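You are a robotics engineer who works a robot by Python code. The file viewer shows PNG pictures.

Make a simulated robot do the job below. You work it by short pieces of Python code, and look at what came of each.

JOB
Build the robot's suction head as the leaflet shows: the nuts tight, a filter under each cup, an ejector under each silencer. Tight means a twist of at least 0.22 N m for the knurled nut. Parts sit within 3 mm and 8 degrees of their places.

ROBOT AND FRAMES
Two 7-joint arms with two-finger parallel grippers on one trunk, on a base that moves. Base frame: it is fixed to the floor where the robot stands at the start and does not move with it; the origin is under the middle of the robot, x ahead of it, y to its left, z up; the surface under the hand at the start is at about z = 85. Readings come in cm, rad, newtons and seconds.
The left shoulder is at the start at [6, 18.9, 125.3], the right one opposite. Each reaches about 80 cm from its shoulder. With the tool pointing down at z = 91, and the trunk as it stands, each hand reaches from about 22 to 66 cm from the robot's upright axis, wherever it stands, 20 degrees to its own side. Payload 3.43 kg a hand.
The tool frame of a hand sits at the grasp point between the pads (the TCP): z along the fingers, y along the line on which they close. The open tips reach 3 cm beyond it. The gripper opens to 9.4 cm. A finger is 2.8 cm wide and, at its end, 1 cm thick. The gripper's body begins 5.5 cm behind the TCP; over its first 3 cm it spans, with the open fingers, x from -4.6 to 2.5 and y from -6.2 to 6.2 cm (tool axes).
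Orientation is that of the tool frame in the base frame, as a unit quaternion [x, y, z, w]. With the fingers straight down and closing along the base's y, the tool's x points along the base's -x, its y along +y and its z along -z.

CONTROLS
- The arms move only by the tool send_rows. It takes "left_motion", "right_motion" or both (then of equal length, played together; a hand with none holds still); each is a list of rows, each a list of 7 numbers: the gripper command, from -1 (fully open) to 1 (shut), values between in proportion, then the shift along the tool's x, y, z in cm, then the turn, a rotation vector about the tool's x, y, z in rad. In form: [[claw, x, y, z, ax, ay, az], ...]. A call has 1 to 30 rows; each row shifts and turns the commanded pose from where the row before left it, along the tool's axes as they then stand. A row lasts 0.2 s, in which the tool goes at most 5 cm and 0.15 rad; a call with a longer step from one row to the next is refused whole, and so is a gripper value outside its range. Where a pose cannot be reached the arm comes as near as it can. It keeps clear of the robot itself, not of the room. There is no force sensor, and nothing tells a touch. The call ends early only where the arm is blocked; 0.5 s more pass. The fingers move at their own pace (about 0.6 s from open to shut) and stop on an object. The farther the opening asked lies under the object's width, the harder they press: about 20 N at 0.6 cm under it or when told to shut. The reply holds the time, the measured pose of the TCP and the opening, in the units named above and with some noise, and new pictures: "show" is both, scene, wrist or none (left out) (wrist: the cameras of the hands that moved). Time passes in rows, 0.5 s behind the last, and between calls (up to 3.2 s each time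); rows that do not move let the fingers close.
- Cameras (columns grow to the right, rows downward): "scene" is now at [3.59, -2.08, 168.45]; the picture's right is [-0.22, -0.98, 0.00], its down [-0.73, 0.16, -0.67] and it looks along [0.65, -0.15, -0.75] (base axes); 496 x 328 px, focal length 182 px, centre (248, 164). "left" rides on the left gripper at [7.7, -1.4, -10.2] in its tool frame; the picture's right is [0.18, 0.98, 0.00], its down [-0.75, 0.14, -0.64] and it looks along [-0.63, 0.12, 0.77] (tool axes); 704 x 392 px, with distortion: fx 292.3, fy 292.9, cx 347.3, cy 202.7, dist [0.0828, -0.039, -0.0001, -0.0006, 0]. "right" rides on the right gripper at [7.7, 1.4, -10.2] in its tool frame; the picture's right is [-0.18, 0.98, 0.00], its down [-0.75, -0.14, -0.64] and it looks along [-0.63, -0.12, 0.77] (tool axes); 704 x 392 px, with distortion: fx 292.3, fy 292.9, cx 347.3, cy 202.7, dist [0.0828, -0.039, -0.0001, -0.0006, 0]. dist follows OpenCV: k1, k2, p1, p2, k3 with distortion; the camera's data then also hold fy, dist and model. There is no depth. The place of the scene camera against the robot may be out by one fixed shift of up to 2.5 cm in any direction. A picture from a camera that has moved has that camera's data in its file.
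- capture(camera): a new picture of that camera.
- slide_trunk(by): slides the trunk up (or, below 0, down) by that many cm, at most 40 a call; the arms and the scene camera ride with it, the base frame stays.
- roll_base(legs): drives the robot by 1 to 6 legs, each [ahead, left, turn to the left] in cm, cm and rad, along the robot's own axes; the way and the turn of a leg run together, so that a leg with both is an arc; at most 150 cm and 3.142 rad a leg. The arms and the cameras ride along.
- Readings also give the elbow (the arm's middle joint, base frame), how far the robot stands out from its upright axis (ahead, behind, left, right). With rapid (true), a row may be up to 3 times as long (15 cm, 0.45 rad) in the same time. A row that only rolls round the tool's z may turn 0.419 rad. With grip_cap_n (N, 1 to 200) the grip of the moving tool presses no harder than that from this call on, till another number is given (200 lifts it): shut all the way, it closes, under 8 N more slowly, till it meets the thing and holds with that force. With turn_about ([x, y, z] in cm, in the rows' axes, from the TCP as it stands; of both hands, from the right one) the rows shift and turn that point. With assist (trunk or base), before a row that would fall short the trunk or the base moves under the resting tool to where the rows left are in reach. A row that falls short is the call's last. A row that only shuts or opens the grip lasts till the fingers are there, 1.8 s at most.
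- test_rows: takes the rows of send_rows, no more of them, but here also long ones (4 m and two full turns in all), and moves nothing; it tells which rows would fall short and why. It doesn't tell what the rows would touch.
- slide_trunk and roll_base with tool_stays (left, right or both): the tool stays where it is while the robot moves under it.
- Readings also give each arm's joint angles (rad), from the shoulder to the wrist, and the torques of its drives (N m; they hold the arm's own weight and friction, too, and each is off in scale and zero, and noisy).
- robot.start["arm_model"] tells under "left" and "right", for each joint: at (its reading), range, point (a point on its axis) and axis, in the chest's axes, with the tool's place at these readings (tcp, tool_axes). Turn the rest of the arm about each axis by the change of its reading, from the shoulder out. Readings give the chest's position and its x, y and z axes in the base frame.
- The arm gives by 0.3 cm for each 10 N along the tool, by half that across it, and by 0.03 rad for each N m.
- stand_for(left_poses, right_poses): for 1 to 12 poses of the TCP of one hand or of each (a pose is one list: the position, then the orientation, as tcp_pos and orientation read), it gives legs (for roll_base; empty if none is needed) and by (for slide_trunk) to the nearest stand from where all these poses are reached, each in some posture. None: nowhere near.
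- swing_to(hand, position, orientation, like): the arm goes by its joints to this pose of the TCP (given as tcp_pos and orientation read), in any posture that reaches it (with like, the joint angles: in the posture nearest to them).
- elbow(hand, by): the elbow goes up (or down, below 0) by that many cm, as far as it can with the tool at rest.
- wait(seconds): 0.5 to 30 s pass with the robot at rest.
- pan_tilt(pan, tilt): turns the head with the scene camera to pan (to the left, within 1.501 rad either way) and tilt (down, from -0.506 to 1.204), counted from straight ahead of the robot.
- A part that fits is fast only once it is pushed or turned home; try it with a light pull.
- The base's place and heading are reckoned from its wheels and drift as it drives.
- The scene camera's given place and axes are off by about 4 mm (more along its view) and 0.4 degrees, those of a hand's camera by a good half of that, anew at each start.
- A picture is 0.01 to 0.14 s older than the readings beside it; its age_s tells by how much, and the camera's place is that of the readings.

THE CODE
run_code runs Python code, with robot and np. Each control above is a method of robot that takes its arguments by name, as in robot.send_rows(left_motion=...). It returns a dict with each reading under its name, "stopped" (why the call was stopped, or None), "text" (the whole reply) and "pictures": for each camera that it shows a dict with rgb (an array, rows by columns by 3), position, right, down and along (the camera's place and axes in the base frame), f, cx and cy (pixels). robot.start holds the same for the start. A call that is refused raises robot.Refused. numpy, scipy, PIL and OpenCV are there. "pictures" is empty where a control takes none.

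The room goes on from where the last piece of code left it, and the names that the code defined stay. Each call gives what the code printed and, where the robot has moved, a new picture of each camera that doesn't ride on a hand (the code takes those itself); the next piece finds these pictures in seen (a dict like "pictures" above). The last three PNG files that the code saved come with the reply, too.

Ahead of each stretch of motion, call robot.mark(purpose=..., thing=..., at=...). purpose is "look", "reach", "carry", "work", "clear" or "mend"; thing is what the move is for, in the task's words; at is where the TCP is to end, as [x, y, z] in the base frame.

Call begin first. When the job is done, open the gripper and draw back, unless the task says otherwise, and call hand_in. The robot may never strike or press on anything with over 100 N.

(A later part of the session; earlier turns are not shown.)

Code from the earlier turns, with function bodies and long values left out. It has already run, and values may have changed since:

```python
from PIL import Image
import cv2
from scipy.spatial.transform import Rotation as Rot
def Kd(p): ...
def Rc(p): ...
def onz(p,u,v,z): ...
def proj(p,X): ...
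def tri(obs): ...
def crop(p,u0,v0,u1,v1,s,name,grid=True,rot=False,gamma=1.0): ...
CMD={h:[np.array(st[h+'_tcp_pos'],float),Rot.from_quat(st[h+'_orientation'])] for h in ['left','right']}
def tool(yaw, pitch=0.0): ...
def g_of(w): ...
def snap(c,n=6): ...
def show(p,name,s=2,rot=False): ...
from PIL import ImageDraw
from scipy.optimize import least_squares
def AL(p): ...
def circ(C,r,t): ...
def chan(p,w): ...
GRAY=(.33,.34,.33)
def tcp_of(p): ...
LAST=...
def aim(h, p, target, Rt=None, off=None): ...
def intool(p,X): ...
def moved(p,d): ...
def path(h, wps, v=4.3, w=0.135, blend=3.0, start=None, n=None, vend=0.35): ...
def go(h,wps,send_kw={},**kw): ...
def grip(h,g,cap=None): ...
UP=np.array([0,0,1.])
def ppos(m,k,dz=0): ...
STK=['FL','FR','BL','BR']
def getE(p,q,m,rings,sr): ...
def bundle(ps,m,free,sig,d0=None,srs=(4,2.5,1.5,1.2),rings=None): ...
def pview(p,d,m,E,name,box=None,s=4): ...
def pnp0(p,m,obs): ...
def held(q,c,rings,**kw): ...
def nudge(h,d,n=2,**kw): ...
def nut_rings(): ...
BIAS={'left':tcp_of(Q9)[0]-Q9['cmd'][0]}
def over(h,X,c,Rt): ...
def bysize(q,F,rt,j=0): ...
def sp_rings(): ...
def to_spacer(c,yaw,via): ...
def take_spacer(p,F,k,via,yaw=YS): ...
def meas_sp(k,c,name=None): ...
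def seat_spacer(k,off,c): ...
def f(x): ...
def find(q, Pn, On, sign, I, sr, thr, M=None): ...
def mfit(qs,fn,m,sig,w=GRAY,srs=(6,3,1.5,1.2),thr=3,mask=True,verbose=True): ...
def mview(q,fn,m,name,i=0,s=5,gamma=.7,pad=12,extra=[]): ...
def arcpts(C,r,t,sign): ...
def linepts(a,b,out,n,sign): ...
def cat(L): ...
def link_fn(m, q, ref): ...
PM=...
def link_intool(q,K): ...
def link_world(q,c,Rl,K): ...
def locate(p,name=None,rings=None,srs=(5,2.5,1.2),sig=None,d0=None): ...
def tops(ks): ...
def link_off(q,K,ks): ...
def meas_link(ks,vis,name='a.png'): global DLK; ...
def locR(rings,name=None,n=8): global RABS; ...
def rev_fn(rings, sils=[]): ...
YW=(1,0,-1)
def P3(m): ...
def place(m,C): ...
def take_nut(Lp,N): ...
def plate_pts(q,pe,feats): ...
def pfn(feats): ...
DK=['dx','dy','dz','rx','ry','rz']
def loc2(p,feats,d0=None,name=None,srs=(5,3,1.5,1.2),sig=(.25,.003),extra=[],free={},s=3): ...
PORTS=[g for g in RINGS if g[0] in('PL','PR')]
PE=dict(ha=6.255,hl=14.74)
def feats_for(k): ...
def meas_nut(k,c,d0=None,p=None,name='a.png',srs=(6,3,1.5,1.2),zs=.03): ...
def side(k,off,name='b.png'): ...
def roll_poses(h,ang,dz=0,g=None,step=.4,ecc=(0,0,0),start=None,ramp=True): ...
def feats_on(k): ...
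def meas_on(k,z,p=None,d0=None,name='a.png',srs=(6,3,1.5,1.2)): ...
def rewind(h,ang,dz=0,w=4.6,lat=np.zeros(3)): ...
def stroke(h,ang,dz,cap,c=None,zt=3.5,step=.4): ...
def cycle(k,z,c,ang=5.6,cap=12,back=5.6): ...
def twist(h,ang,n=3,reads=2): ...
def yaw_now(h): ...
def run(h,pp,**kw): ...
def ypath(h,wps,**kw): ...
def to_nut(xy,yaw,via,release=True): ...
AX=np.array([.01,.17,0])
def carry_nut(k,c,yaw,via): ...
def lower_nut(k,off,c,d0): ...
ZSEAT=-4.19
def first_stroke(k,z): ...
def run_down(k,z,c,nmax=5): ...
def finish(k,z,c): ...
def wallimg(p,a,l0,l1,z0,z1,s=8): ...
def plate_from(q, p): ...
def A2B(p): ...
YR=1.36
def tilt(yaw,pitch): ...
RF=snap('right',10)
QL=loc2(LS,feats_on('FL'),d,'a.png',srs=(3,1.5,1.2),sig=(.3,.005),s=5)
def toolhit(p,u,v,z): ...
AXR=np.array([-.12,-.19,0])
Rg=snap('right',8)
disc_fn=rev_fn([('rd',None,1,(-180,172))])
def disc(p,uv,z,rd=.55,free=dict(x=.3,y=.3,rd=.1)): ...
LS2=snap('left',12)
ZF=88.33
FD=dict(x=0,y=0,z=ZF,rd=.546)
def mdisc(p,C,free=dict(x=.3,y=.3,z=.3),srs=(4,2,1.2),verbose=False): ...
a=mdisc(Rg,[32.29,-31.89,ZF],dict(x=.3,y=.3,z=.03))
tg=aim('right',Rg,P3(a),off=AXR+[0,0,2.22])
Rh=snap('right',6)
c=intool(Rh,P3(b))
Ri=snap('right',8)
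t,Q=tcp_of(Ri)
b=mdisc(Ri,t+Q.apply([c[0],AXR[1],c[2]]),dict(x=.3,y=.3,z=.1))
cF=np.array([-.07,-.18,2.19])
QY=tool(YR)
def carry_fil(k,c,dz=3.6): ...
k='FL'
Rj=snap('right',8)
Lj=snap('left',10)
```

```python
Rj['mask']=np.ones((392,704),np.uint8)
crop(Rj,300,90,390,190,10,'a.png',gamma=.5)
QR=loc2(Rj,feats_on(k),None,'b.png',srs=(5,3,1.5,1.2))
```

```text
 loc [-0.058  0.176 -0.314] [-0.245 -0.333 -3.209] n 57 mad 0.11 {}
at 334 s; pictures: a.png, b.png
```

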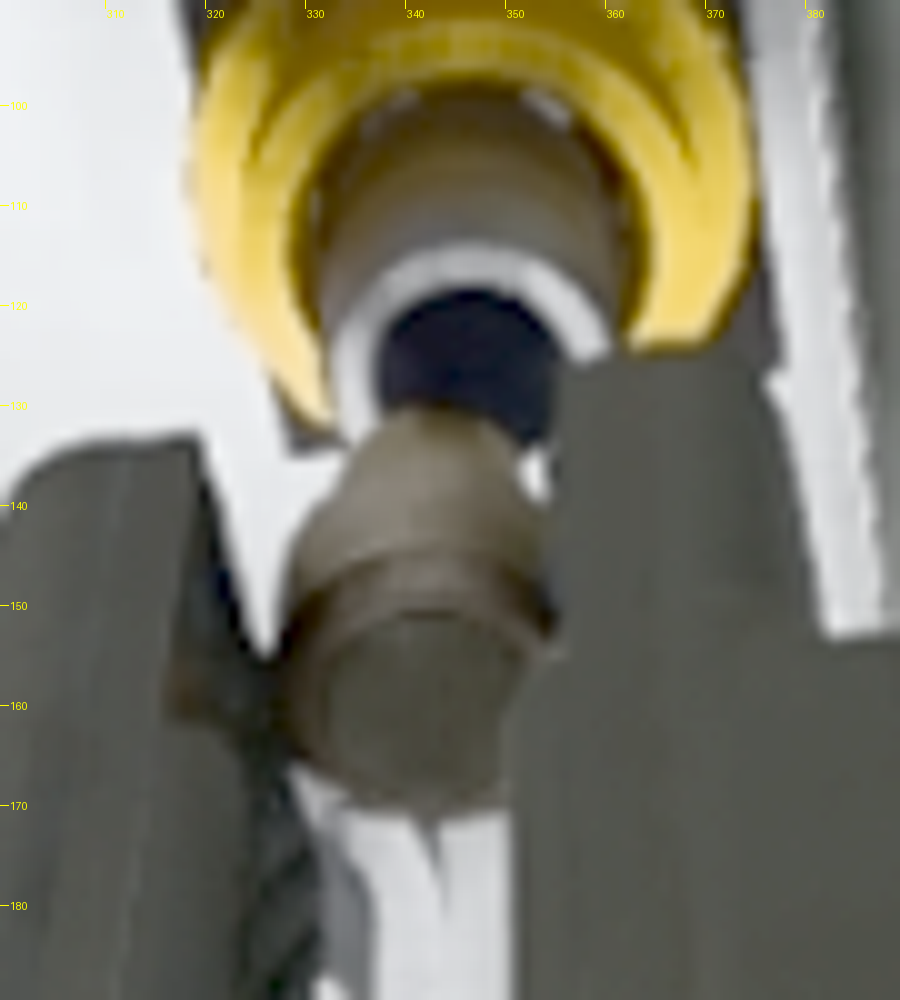

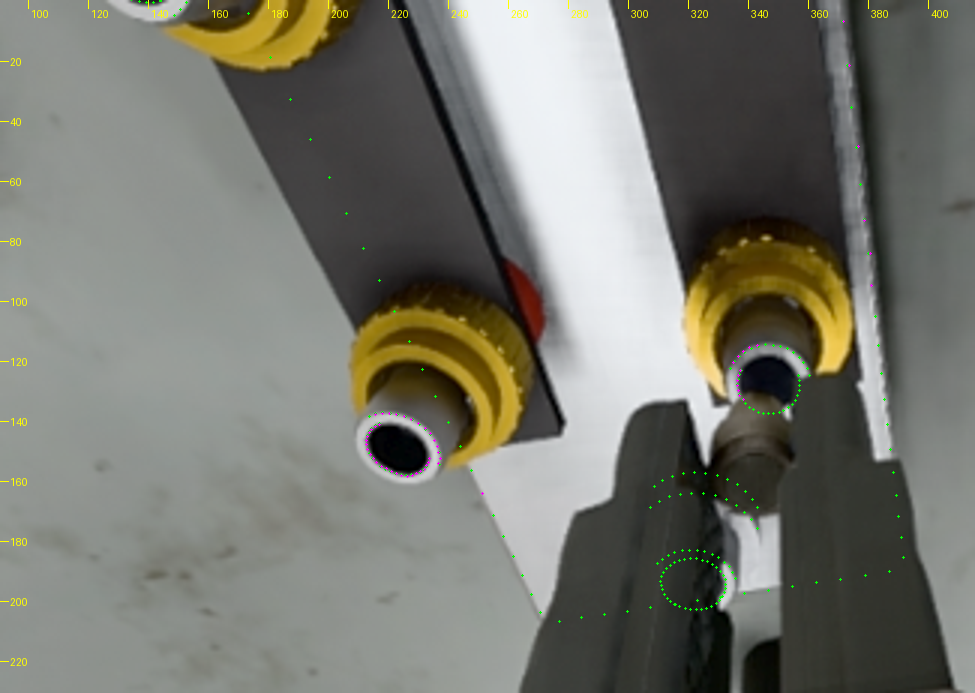

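```python
AXH={'left':AX,'right':AXR}
def tight(p,grow=0.):
    t,Q=tcp_of(p); m=np.ones(p['rgb'].shape[:2],np.uint8); w=p.get('w',9.4)/2; ax=AXH[p['name']]; zt=3.2 if p['name']=='left' else 3.1
    for sg in (-1,1):
        for prof in (((-.05-grow,zt),(1.3+grow,zt),(1.4+grow,1.2),(-.05-grow,1.2)),((-.1-grow,1.75),(1.9+grow,1.75),(2.6+grow,-5.5),(-.15-grow,-5.5))):
            pts=[t+Q.apply(ax+[x,sg*(w+y),z]) for x in (-1.5-grow,1.5+grow) for y,z in prof]
            cv2.fillConvexPoly(m,cv2.convexHull(proj(p,pts).astype(np.int32)),0)
    poly=[(160,220),(560,268),(610,360),(610,392),(50,392),(100,300)]
    if p['name']=='right': poly=[(696-u,v) for u,v in poly]
    cv2.fillConvexPoly(m,cv2.convexHull(np.array(poly,np.int32)),0); return m
def camq(p,m): 
    pre=p['name'][0]; d=np.array([m.get(pre+k_,0.) for k_ in DK]); q=moved(p,d); q['d']=d; return q
def fproj(q,X):
    K,dd=Kd(q); Xc=(X-q['position'])@Rc(q); x=Xc[:,0]/Xc[:,2]; y=Xc[:,1]/Xc[:,2]; r2=x*x+y*y; dd=np.ravel(dd); f_=1+dd[0]*r2+dd[1]*r2*r2+dd[4]*r2**3
    return np.c_[K[0,0]*(x*f_+2*dd[2]*x*y+dd[3]*(r2+2*x*x))+K[0,2],K[1,1]*(y*f_+dd[2]*(r2+2*y*y)+2*dd[3]*x*y)+K[1,2]]
def jfit(items,m,sig,prior=None,srs=(4,2,1.2),verbose=True):
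    # items: (picture, fn, channel, mask[, weight]); camera corrections are m['r'+DK], m['l'+DK]
    m=dict(m); [m.setdefault(k_,0.) for k_ in sig]; m0=dict(m); ks=list(sig); Is=[chan(it[0],it[2]) for it in items]
    cm=np.array([0. if k_[1:] in DK else m0[k_] for k_ in ks]); wt=[it[4] if len(it)>4 else 1. for it in items]
    for sr in srs:
        ref=dict(m); qs=[camq(it[0],m) for it in items]; PP=[it[1](m,q,ref) for it,q in zip(items,qs)]
        FF=[find(q,*pp,I,sr,2.0,it[3]) for it,q,I,pp in zip(items,qs,Is,PP)]
        def fr(mm):
            return [np.sum((fproj(camq(it[0],mm),(pp[0] if getattr(it[1],'fixed',False) else it[1](mm,q,ref)[0])[:,0])-U)*nr,1)[o] for it,q,pp,(U,nr,o) in zip(items,qs,PP,FF)]
        def f(x):
            mm=dict(m); mm.update(zip(ks,x)); sc=max(.3,sr*.15)
            rr=[np.sign(r)*np.sqrt(2*np.log1p((r/sc)**2/2))*.6*w_ for r,w_ in zip(fr(mm),wt)]
            return np.concatenate(rr+[(x-cm)/[sig[k_] for k_ in ks]]+([prior(mm)] if prior else []))
        s=least_squares(f,[m[k_] for k_ in ks],x_scale=[sig[k_] for k_ in ks],max_nfev=20); m.update(zip(ks,map(float,s.x)))
    try: sd=dict(zip(ks,np.sqrt(np.diag(np.linalg.inv(s.jac.T@s.jac)))))
    except Exception: sd={}
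    m['_sd']=sd; m['_items']=items; m['_U']=[U[o] for U,nr,o in FF]
    if verbose:
        print(' jfit',[(len(r),round(float(np.median(np.abs(r))),2) if len(r) else None) for r in fr(m)],{k_:'%.3f±%.3f'%(m[k_],sd.get(k_,0)) for k_ in ks if k_[1:] not in DK})
        for pre in 'rl':
            if pre+'dx' in ks: print('  cam',pre,np.array([m[pre+k_]*(1 if k_[0]=='d' else 1000) for k_ in DK]))
    return m
def jview(m,p,C,name=None,hw=45,hh=None,s=9,gamma=.6,extra=[]):
    q=camq(p,m); hh=hh or hw; c=proj(q,C)[0]; u0=int(np.clip(c[0]-hw,0,704-2*hw)); v0=int(np.clip(c[1]-hh,0,392-2*hh))
    im=crop(p,u0,v0,u0+2*hw,v0+2*hh,s,'_t.jpg',gamma=gamma); D=ImageDraw.Draw(im)
    def dots(uv,col):
        for a in (uv-[u0,v0]+.5)*s: D.ellipse([a[0]-1,a[1]-1,a[0]+1,a[1]+1],fill=col)
    for it,U in zip(m['_items'],m['_U']):
        if it[0] is p: dots(proj(q,it[1](m,q,m)[0][:,0]),(0,255,0)); dots(U,(255,0,255))
    for C_,r in extra: dots(proj(q,circ(C_,r,np.linspace(0,2*np.pi,37))),(0,255,255))
    if name: im.save(name)
    return im
def fixfn(feats):
    def fn(m,q,ref): return plate_pts(q,PE,feats)
    fn.fixed=True; return fn
def cs(pre,a=.25,b=.003): return {pre+k_:(a if k_[0]=='d' else b) for k_ in DK}
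def nutf(ks): return [(k_,ZSEAT,1.8,-1,(-60,61),0) for k_ in ks]+[(k_,ZSEAT+2.48,1.12,1,(-70,71),0) for k_ in ks]
def boref(ks,arc=(-180,180)): return [(k_,0,.6,1,arc,0) for k_ in ks]
def rimf(ks): return [(k_,0,.803,-1,(-75,76),0) for k_ in ks]
filL=rev_fn([('rs','hs',0,(-70,70))],[('R','hb','hc',0),('rs','hs2','hb2',0)])
filR=rev_fn([('rd',None,0,(-180,172)),('rs','hs',0,(-75,75)),('R','hc',0,(100,260))])
FM=dict(rd=.546,R=.8,hc=-.14,hb=-.95,rs=.53,hs=-2.3,hs2=-2.1,hb2=-1.3,tx=0,ty=0)
def hcat(ims,name):
    W=sum(i.width for i in ims); im=Image.new('RGB',(W,max(i.height for i in ims))); x=0
    for i in ims: im.paste(i,(x,0)); x+=i.width
    im.save(name)
import time; t0=time.time()
MR=tight(Rj); ML=tight(Lj); oth=[s_ for s_ in STK if s_!=k]
m=dict(zip(['l'+k_ for k_ in DK],QL['d'])); m.update(zip(['r'+k_ for k_ in DK],QR['d']))
itemsP=[(Rj,fixfn(boref(oth)+boref([k],(-100,101))+rimf(STK)+['edges']),GRAY,MR),(Rj,fixfn(nutf(STK)),YW,MR),
        (Lj,fixfn(boref(['FL','BL','BR'])+PORTS+['edges']),GRAY,ML),(Lj,fixfn([f_ for f_ in nutf(['FL','BL']) if f_[2]>1.5]),YW,ML)]
m=jfit(itemsP,m,{**cs('r'),**cs('l')})
t,Q=tcp_of(camq(Rj,m)); C=t+Q.apply(cF); print('off',C-ppos(PM,k))
m=place({**m,**FM},C)
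pri=lambda mm:(intool(camq(Rj,mm),P3(mm))-cF)/[.08,.04,.12]
m=jfit(itemsP+[(Rj,filR,GRAY,MR),(Lj,filL,(0,0,1),None)],m,{**cs('r'),**cs('l'),'x':.3,'y':.3,'z':.3,'rs':.1,'hs':.3,'tx':.03,'ty':.03},prior=pri,srs=(2.5,1.5,1.2))
print('off',P3(m)-ppos(PM,k),'in tool',intool(camq(Rj,m),P3(m)),time.time()-t0)
hcat([jview(m,Rj,ppos(PM,k,1)),jview(m,Lj,ppos(PM,k,1))],'a.png'); jview(m,Lj,ppos(PM,'PL',-2),'b.png',hw=100,s=5); jview(m,Rj,ppos(PM,'BL',-2),'c.png',hw=170,hh=110,s=4)
```

```text
jfit [(98, 0.1), (54, 0.19), (299, 0.22), (26, 0.1)] {}
  cam r [-0.06   0.161 -0.275  0.87   1.299 -4.854]
  cam l [ 0.207 -0.026  0.036 -3.443  1.543  2.064]
off [ 0.211 -0.03   3.377]
 jfit [(98, 0.1), (54, 0.19), (296, 0.2), (26, 0.13), (49, 0.24), (47, 0.29)] {'x': '35.393±0.016', 'y': '-4.338±0.023', 'z': '101.420±0.039', 'rs': '0.518±0.016', 'hs': '-2.191±0.047', 'tx': '-0.000±0.011', 'ty': '-0.022±0.009'}
  cam r [-0.051  0.158 -0.274  0.97   1.735 -4.659]
  cam l [ 0.253 -0.02   0.061 -2.813  2.632  0.804]
off [0.198 0.039 3.319] in tool [-0.135 -0.149  2.248] 2.6070139408111572
at 334 s; pictures: a.png, b.png, c.png
```

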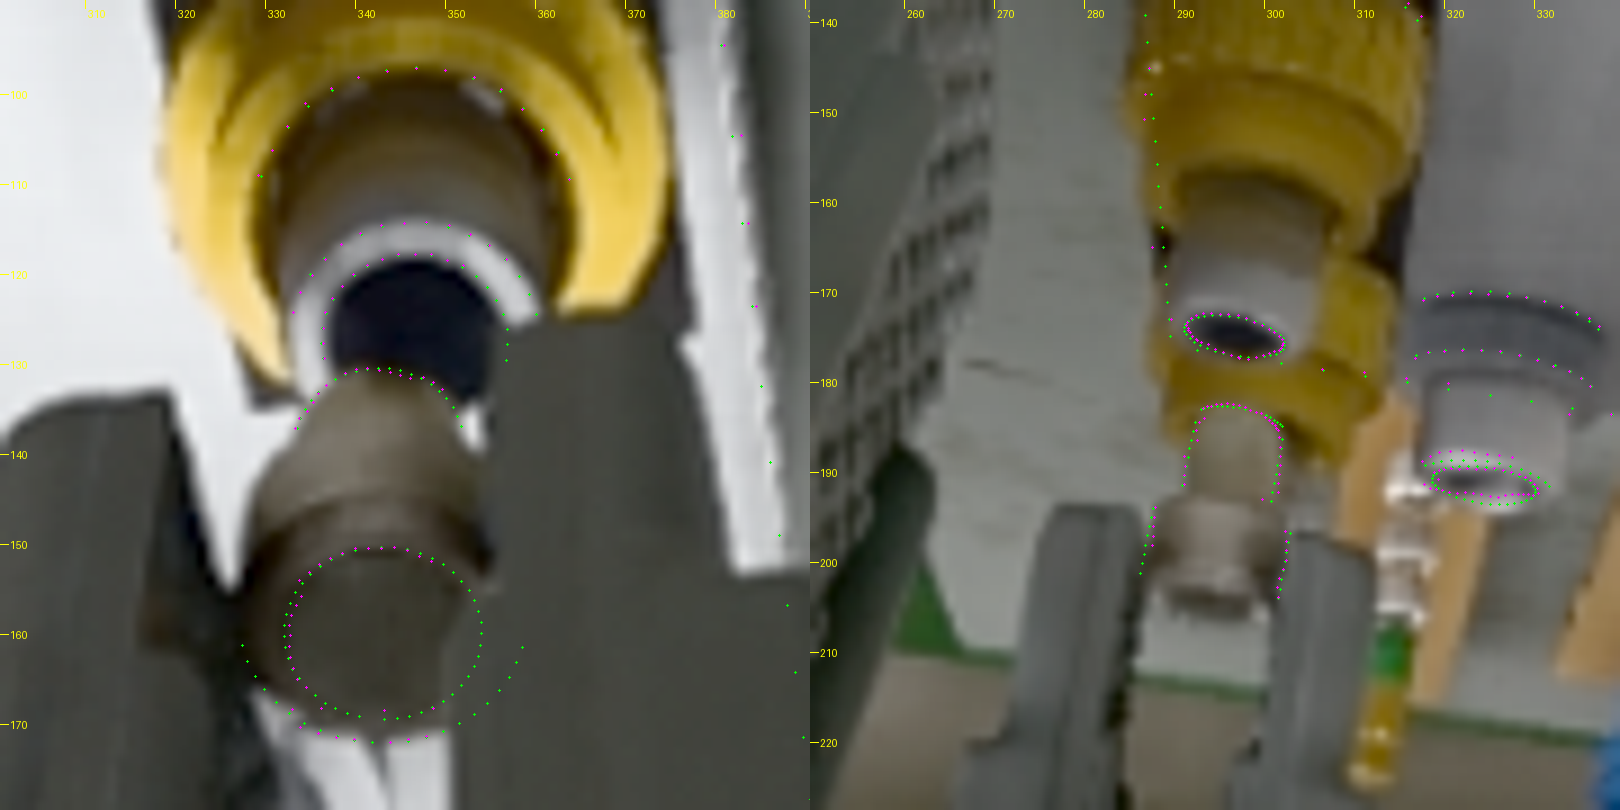

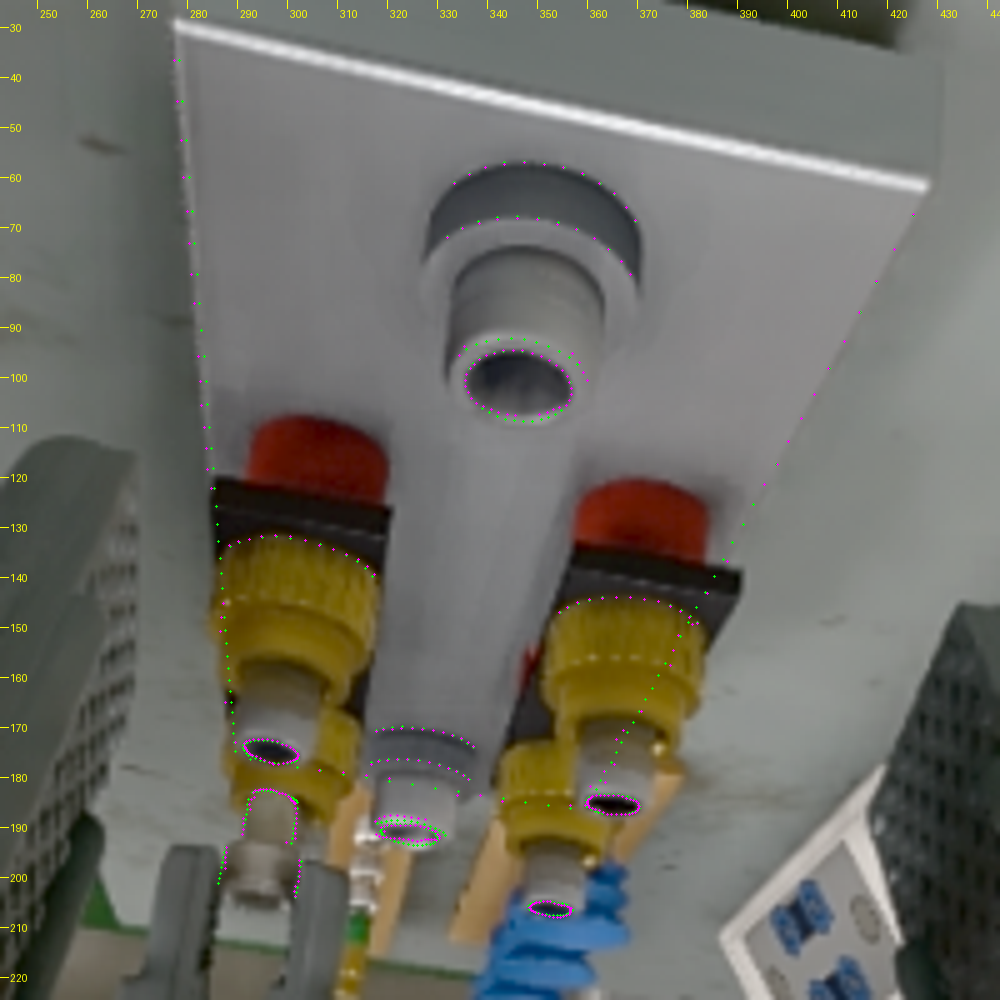

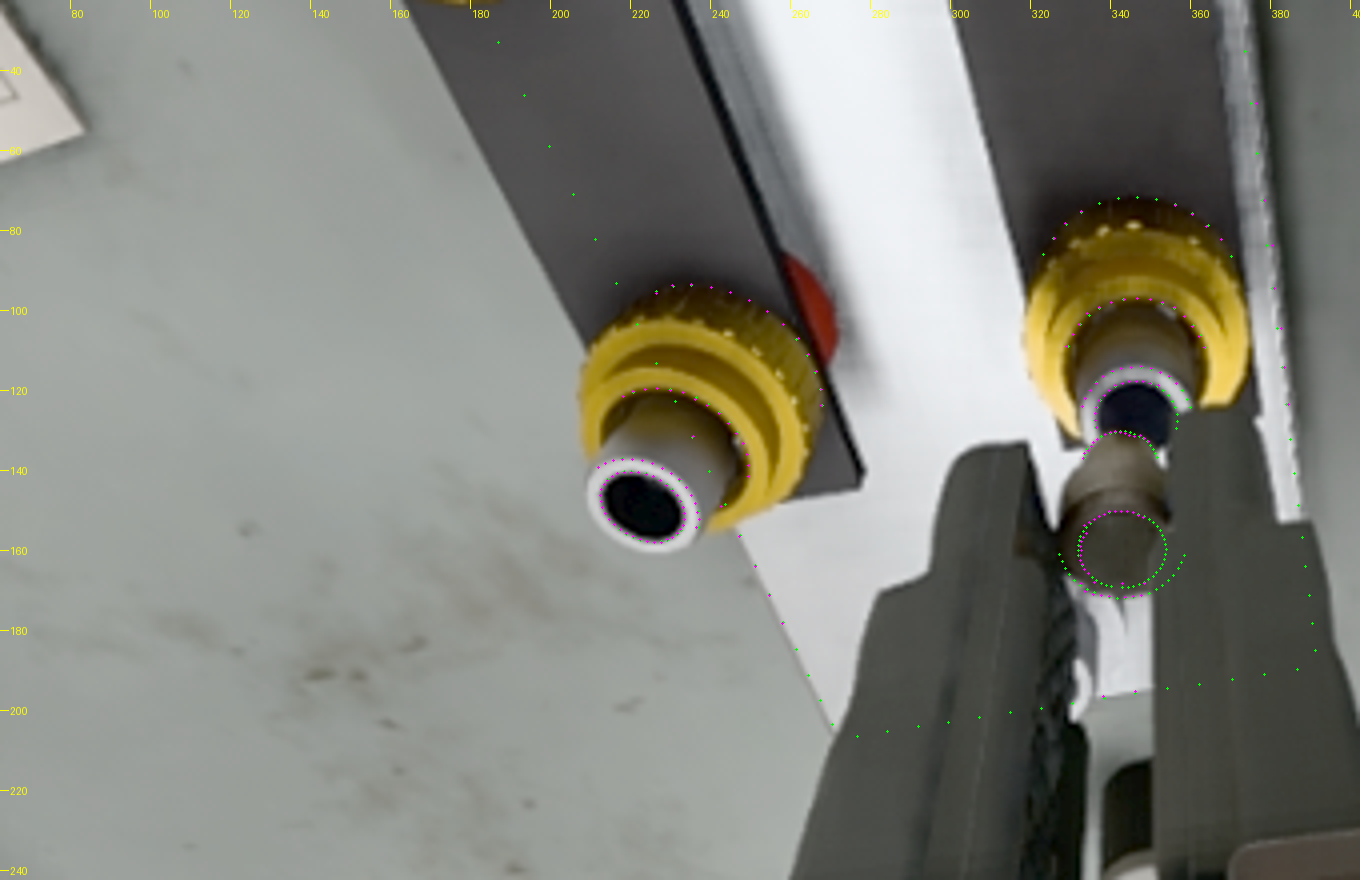

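```python
FM.update(rs=.52,hs=-2.2,hs2=-2.05)
FILLED=[]
def plate_items(R_,L_,k,near=True):
    MR=tight(R_); ML=tight(L_); free=[s_ for s_ in STK if s_!=k and s_ not in FILLED]
    fr_=boref(free)+rimf(free)+((boref([k],(-100,101))+rimf([k])) if near else [])+[(s_,ZFT,.546,1,(-180,180),0) for s_ in FILLED]+PORTS+['edges']
    fl_=boref([s_ for s_ in STK if s_ not in FILLED and (near or s_!=k)])+[f_ for f_ in PORTS if f_[0]=='PL']+[f_ for f_ in PORTS if f_[0]=='PR' and f_[2]=='pf']+['edges']
    return [(R_,fixfn(fr_),GRAY,MR),(R_,fixfn(nutf(STK)),YW,MR),(L_,fixfn(fl_),GRAY,ML),(L_,fixfn([f_ for f_ in nutf(['FL','BL']) if f_[2]>1.5]),YW,ML)]
ZFT=1.05
CAMS={k_:m[k_] for k_ in m if k_[1:] in DK}
def tipof(m,h): return P3(m)+Rot.from_rotvec([m['tx'],m['ty'],0]).apply([0,0,h])
def meas_fil(k,c,near=True,name='a.png',sr0=4):
    global CAMS,Rj,Lj
    Rj=snap('right',8); Lj=snap('left',8); IP=plate_items(Rj,Lj,k,near)
    m=jfit(IP,CAMS,{**cs('r'),**cs('l')},srs=(sr0,2),verbose=False); t,Q=tcp_of(camq(Rj,m)); m=place({**m,**FM},t+Q.apply(c))
    pri=lambda mm:(intool(camq(Rj,mm),P3(mm))-c)/[.08,.04,.12]
    fl,fr_=(filL,filR) if near else (filL2,filR2)
    m=jfit(IP+[(Rj,fr_,GRAY,tight(Rj)),(Lj,fl,(0,0,1),None)],m,{**cs('r'),**cs('l'),'x':.3,'y':.3,'z':.3,'tx':.02,'ty':.02},prior=pri,srs=(2.5,1.5,1.2))
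    CAMS={k_:m[k_] for k_ in m if k_[1:] in DK}; off=tipof(m,FM['hs'])-ppos(PM,k); c2=intool(camq(Rj,m),P3(m)); print(' tip off',off,'top',P3(m)-ppos(PM,k),'in tool',c2)
    hcat([jview(m,Rj,ppos(PM,k,.7)),jview(m,Lj,ppos(PM,k,.7),hw=30,s=13)],name); return m,off,c2
filL2=rev_fn([('rd',None,0,(100,260))],[('R','hb','hc',0)]); filR2=rev_fn([('rd',None,0,(-180,172)),('R','hc',0,(100,260))])
cF=np.array([-.11,-.16,2.23])
off=tipof(m,FM['hs'])-ppos(PM,k); print(off)
nudge('right',[-off[0],-off[1],.35-off[2]])
m,off,c=meas_fil(k,cF)
```

```text
[0.246 0.038 1.12 ]
right t 334.5 pos [ 34.94  -4.22 103.3 ] err [0.281 0.127 0.078] rot err [ 0.     0.    -0.002] w 1.54 
  q [-0.635, 0.077, 1.126, 1.408, -0.002, 0.529, -0.937] tq [0.04, -10.33, -8.47, -3.06, 0.02, -0.06, -0.04] chest [2.15, 1.66, 127.06]
 jfit [(109, 0.14), (56, 0.2), (262, 0.16), (26, 0.16), (45, 0.18), (43, 0.25)] {'x': '35.142±0.014', 'y': '-4.338±0.014', 'z': '100.708±0.016', 'tx': '0.001±0.006', 'ty': '-0.019±0.008'}
  cam r [-0.134  0.16  -0.096  1.585 -1.084 -3.684]
  cam l [ 0.258 -0.015  0.119 -1.391  3.151  0.737]
 tip off [-0.011  0.041  0.407] top [-0.053  0.039  2.606] in tool [-0.13  -0.166  2.247]
at 335 s; pictures: scene, a.png
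```

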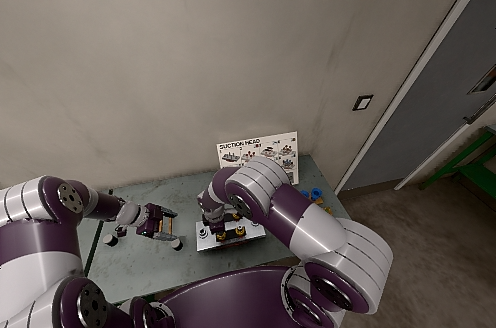

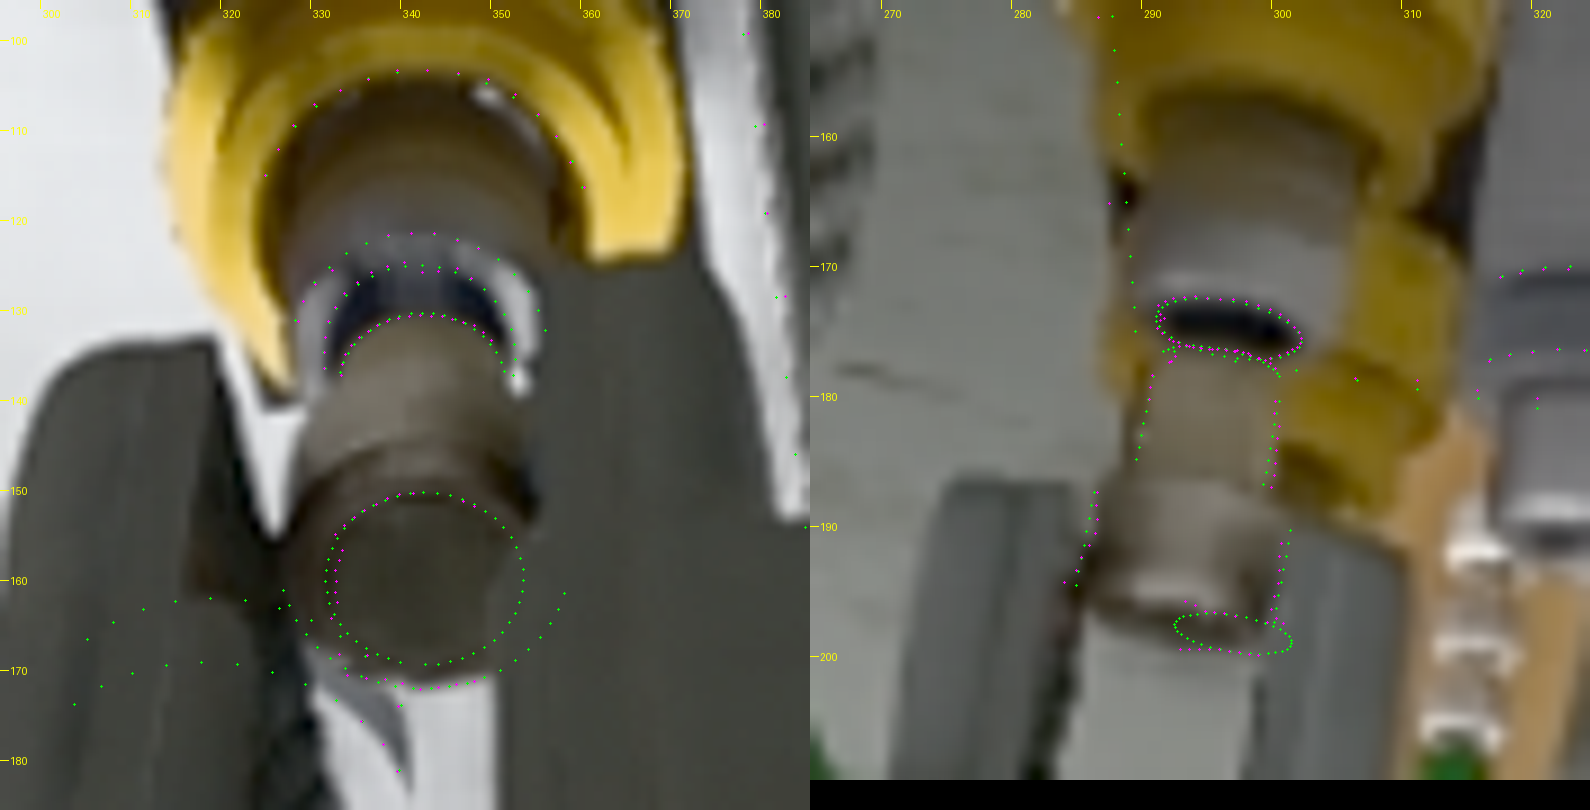

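```python
dz=-(off[2]+2.2-1.1+.18); p0=CMD['right'][0]
go('right',[(p0+[-off[0],-off[1],-.3],None,None),(p0+[-off[0],-off[1],dz],None,None)],v=.6,blend=.1)
m,off,c=meas_fil(k,cF,near=False)
crop(Lj,275,150,320,200,18,'b.png',gamma=.7)
```

```text
right t 335.8 pos [ 34.89  -4.27 101.74] err [0.22  0.117 0.205] rot err [-0.001 -0.006 -0.002] w 1.54 
  q [-0.635, 0.112, 1.145, 1.395, -0.003, 0.483, -0.935] tq [-0.41, -9.31, -6.83, -1.67, 0.03, 0.55, 0.02] chest [2.04, 1.6, 126.99]
 jfit [(91, 0.1), (55, 0.31), (255, 0.21), (26, 0.08), (26, 0.09), (32, 0.16)] {'x': '35.079±0.014', 'y': '-4.412±0.015', 'z': '99.187±0.016', 'tx': '0.006±0.013', 'ty': '-0.002±0.016'}
  cam r [-0.078  0.094 -0.138  1.702 -1.304 -3.994]
  cam l [ 0.15  -0.059  0.005 -3.753 -0.298  2.699]
 tip off [-0.112 -0.021 -1.114] top [-0.117 -0.035  1.086] in tool [-0.105 -0.17   2.204]
at 336 s; pictures: scene, a.png, b.png
```

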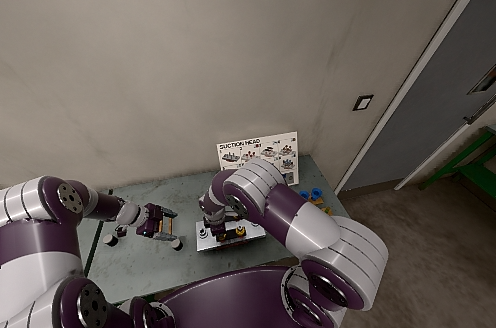

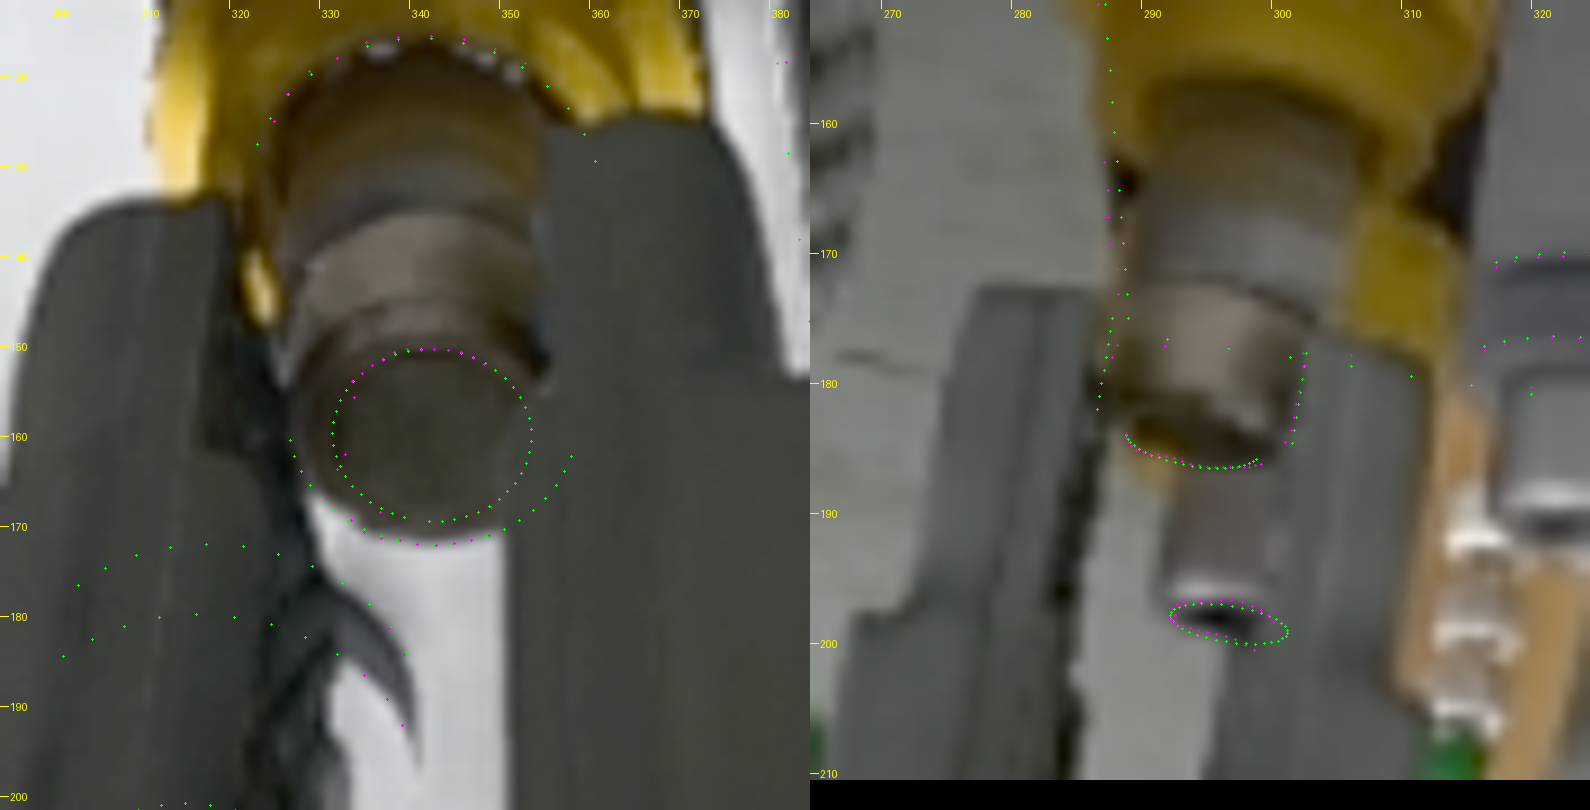

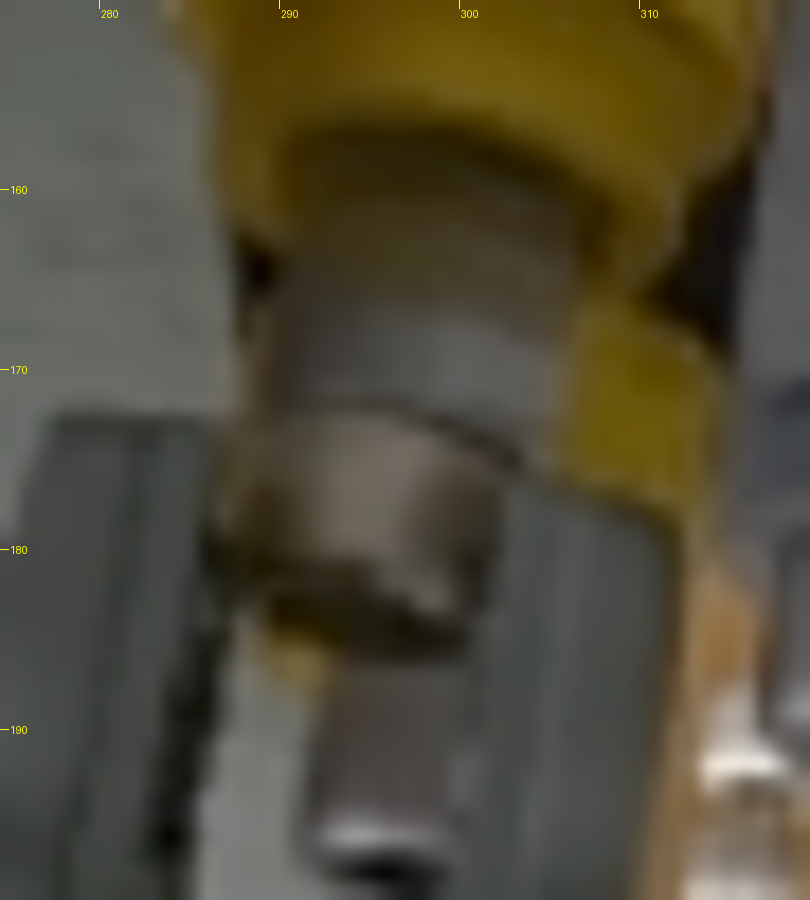

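```python
FILLED.append(k); ZFT=1.07
F0=np.array([32.33,-31.93,ZF]); FS=np.array([-1.027,-4.893,0]); BR_=np.array([.16,-.1,-.12])
def next_fil(i,kfrom):
    p0=CMD['right'][0]; robot.mark(purpose='clear',thing='filter',at=(p0+UP*3.5).tolist())
    grip('right',g_of(2.9))
    X=F0+FS*i; hv=X-QY.apply(AXR+[0,0,4.5])-BR_
    robot.mark(purpose='reach',thing='filter',at=(hv-UP*2.3).tolist())
    u=(hv-p0)*[1,1,0]; u/=np.linalg.norm(u); v1=ppos(PM,kfrom[0]+'R')+u*4; v1[2]=p0[2]+3.4
    pp=path('right',[(p0+UP*3.4,None,None),(v1,None,None),(hv+UP*2.5,None,None),(hv,None,None)],blend=[1.6,4,2]); print(len(pp),[ (round(float(AL(a[0])[1]),1),round(float(a[0][2]),1)) for a in pp]); run('right',pp)
    p=snap('right',8); a=mdisc(p,X,dict(x=.4,y=.4,z=.08),srs=(8,4,2,1.2),verbose=True); print(intool(p,P3(a))); mview(p,disc_fn,a,'b.png',s=8,pad=35); return p,a
def take_fil(p,a):
    tg=aim('right',p,P3(a),off=AXR+[0,0,2.25]); go('right',[(tg,None,None)],v=1.6)
    Rh=snap('right',6); b=mdisc(Rh,P3(a),dict(x=.3,y=.3,z=.1)); c=intool(Rh,P3(b)); print(c)
    assert 1.98<c[2]<2.48 and abs(c[1]-AXR[1])<.25
    grip('right',1.0,cap=8); assert 1.45<LAST['right_grip_width']<1.7
    Ri=snap('right',8); t,Q=tcp_of(Ri); b=mdisc(Ri,t+Q.apply([c[0],-.165,c[2]]),dict(x=.1,y=.1,z=.02)); c2=intool(Ri,P3(b)); print(c2)
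    mview(Ri,disc_fn,b,'c.png',s=8,pad=35); return np.array([c2[0],-.165,c2[2]])
p,a=next_fil(1,'FL')
```

```text
right t 336.5 pos [ 34.7   -4.37 101.69] err [0.03  0.017 0.155] rot err [-0.    -0.003 -0.002] w 2.94 
  q [-0.634, 0.113, 1.147, 1.395, -0.003, 0.482, -0.937] tq [-0.21, -9.86, -8.73, -3.19, 0.04, 0.04, 0.01] chest [1.97, 1.69, 127.12]
12 [(3.4, 103.1), (1.7, 104.9), (-2.2, 104.9), (-6.1, 104.9), (-9.9, 104.1), (-13.5, 102.6), (-17.0, 101.0), (-20.6, 99.4), (-24.1, 97.8), (-27.4, 96.2), (-29.0, 94.3), (-29.1, 93.0)]
right t 339.3 pos [ 30.8  -36.87  93.09] err [-0.132 -0.069  0.14 ] rot err [ 0.001 -0.004 -0.002] w 2.94 
  q [0.394, 0.367, 1.194, 1.285, 0.005, 0.295, -1.974] tq [-0.28, -11.51, -7.31, -2.02, -0.05, -0.12, 0.03] chest [1.96, 1.58, 126.99]
 mfit {'x': 31.387, 'y': -36.908, 'z': 88.311} n 47 mad 0.09
[-0.441 -0.382  4.63 ]
at 339 s; pictures: scene, b.png
```

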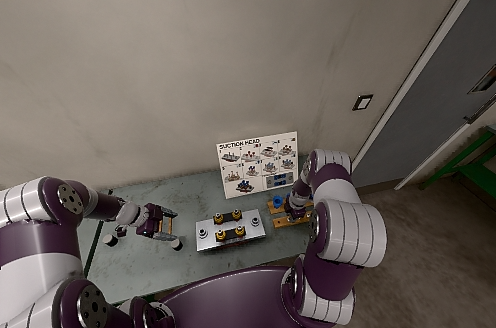

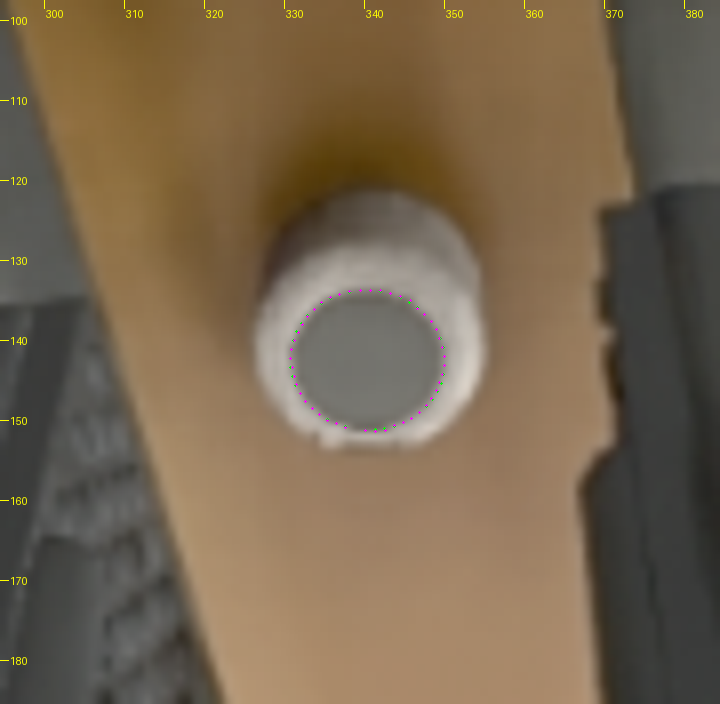

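```python
RP2=p
cF=take_fil(p,a)
BIAS['right']=np.array([.28,-.1,-.3])
k='BL'; carry_fil(k,cF,dz=2.85)
m,off,c=meas_fil(k,cF,sr0=6)
```

```text
right t 340.7 pos [ 31.21 -36.53  90.47] err [ 0.02   0.002 -0.1  ] rot err [-0.    -0.003 -0.002] w 2.94 
  q [0.377, 0.464, 1.196, 1.22, 0.005, 0.26, -1.957] tq [-0.12, -11.83, -7.19, -1.97, 0.01, -0.12, 0.0] chest [1.95, 1.57, 126.99]
[-0.018 -0.019  2.068]
right t 341.7 pos [ 31.17 -36.49  90.52] err [-0.02   0.042 -0.05 ] rot err [ 0.002  0.004 -0.002] w 1.55 
  q [0.377, 0.466, 1.192, 1.22, 0.0, 0.267, -1.95] tq [-0.66, -11.9, -8.2, -3.05, -0.02, -0.4, 0.01] chest [1.93, 1.57, 126.99]
[ 0.032 -0.157  2.067]
12 [(np.float64(-28.8), np.float64(92.2)), (np.float64(-28.4), np.float64(95.1)), (np.float64(-25.2), np.float64(97.4)), (np.float64(-21.7), np.float64(99.1)), (np.float64(-18.1), np.float64(100.9)), (np.float64(-14.6), np.float64(102.7)), (np.float64(-11.0), np.float64(104.3)), (np.float64(-7.1), np.float64(105.2)), (np.float64(-3.1), np.float64(105.1)), (np.float64(0.7), np.float64(105.0)), (np.float64(3.2), np.float64(104.6)), (np.float64(3.6), np.float64(103.3))]
right t 344.6 pos [ 42.32  -5.83 103.07] err [ 0.127 -0.038 -0.248] rot err [ 0.     0.003 -0.002] w 1.54 
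  q [-0.525, 0.321, 0.929, 1.23, 0.002, 0.661, -1.051] tq [0.33, -12.36, -9.07, -3.95, 0.08, -0.14, -0.08] chest [1.96, 1.7, 126.19]
 jfit [(93, 0.18), (49, 0.31), (213, 0.2), (26, 0.09), (43, 0.16), (42, 0.23)] {'x': '42.674±0.015', 'y': '-5.964±0.014', 'z': '100.715±0.017', 'tx': '0.008±0.006', 'ty': '0.010±0.009'}
  cam r [ 0.072  0.11  -0.256  2.317  8.569 -5.75 ]
  cam l [ 0.122  0.007  0.015 -4.662 -1.441  3.963]
 tip off [0.023 0.01  0.414] top [ 0.046 -0.006  2.613] in tool [ 0.045 -0.137  2.087]
at 345 s; pictures: scene, c.png, a.png
```

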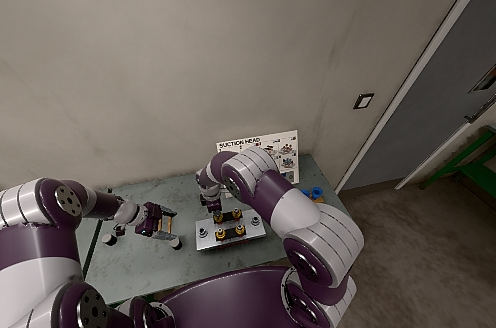

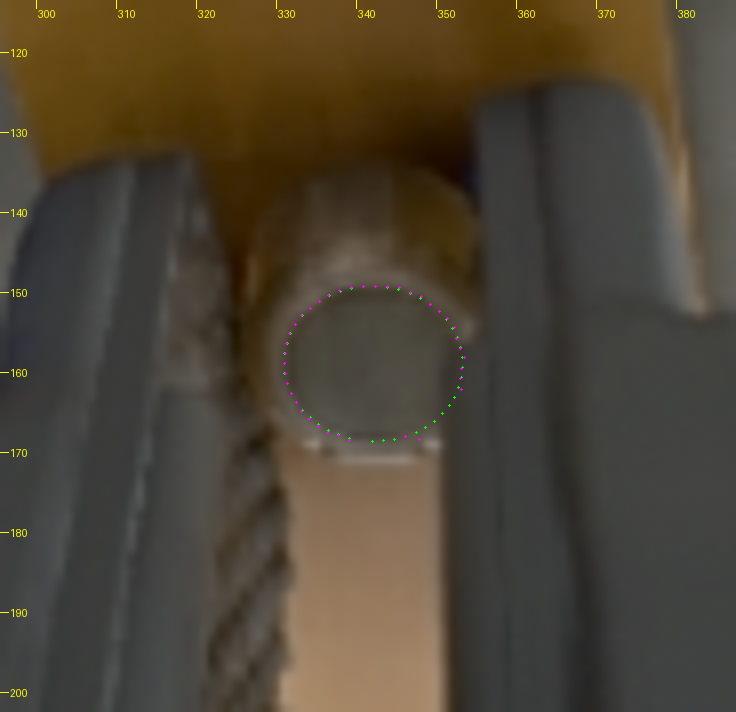

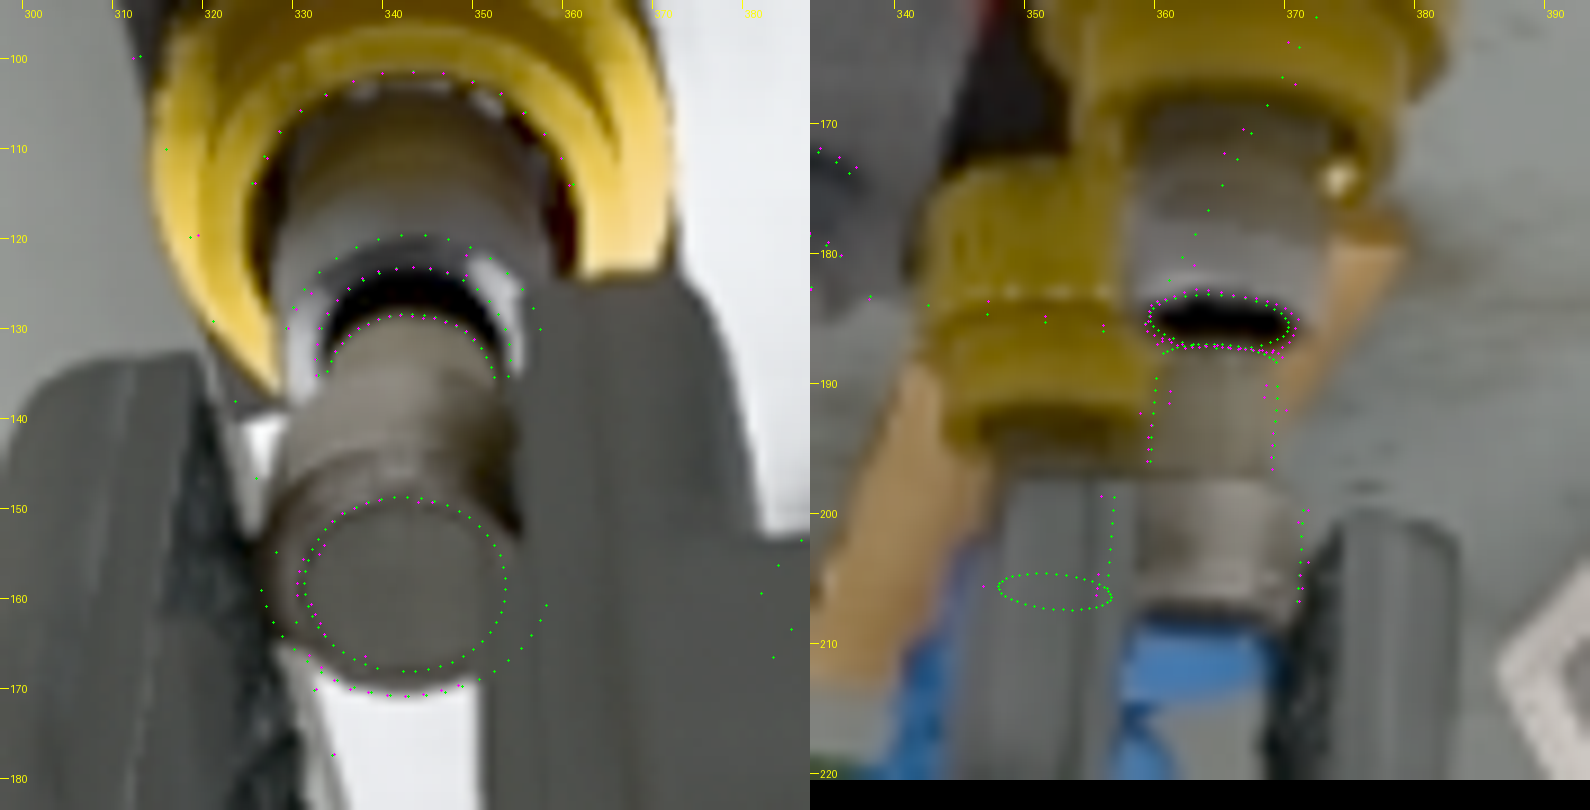

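```python
def insert_fil(k,off,c):
    dz=-(off[2]+2.2-1.08+.2); p0=CMD['right'][0]
    go('right',[(p0+[-off[0],-off[1],-min(.3,off[2]-.1)],None,None),(p0+[-off[0],-off[1],dz],None,None)],v=.6,blend=.1)
    return meas_fil(k,c,near=False)
m,off,c=insert_fil(k,off,c)
```

```text
right t 345.8 pos [ 42.27  -5.7  101.61] err [0.099 0.102 0.025] rot err [ 0.     0.003 -0.002] w 1.54 
  q [-0.525, 0.356, 0.941, 1.218, 0.002, 0.627, -1.051] tq [-0.09, -12.14, -8.4, -3.28, -0.02, 0.02, 0.0] chest [1.97, 1.73, 126.19]
 jfit [(61, 0.12), (44, 0.33), (195, 0.2), (26, 0.08), (33, 0.27), (30, 0.12)] {'x': '42.576±0.015', 'y': '-6.030±0.014', 'z': '99.207±0.017', 'tx': '0.002±0.014', 'ty': '0.011±0.017'}
  cam r [ 0.023  0.155 -0.271  2.708  5.33  -5.282]
  cam l [ 0.124 -0.015  0.02  -4.348 -1.064  3.631]
 tip off [-0.077 -0.068 -1.094] top [-0.053 -0.072  1.106] in tool [ 0.077 -0.135  2.038]
at 346 s; pictures: scene, a.png
```

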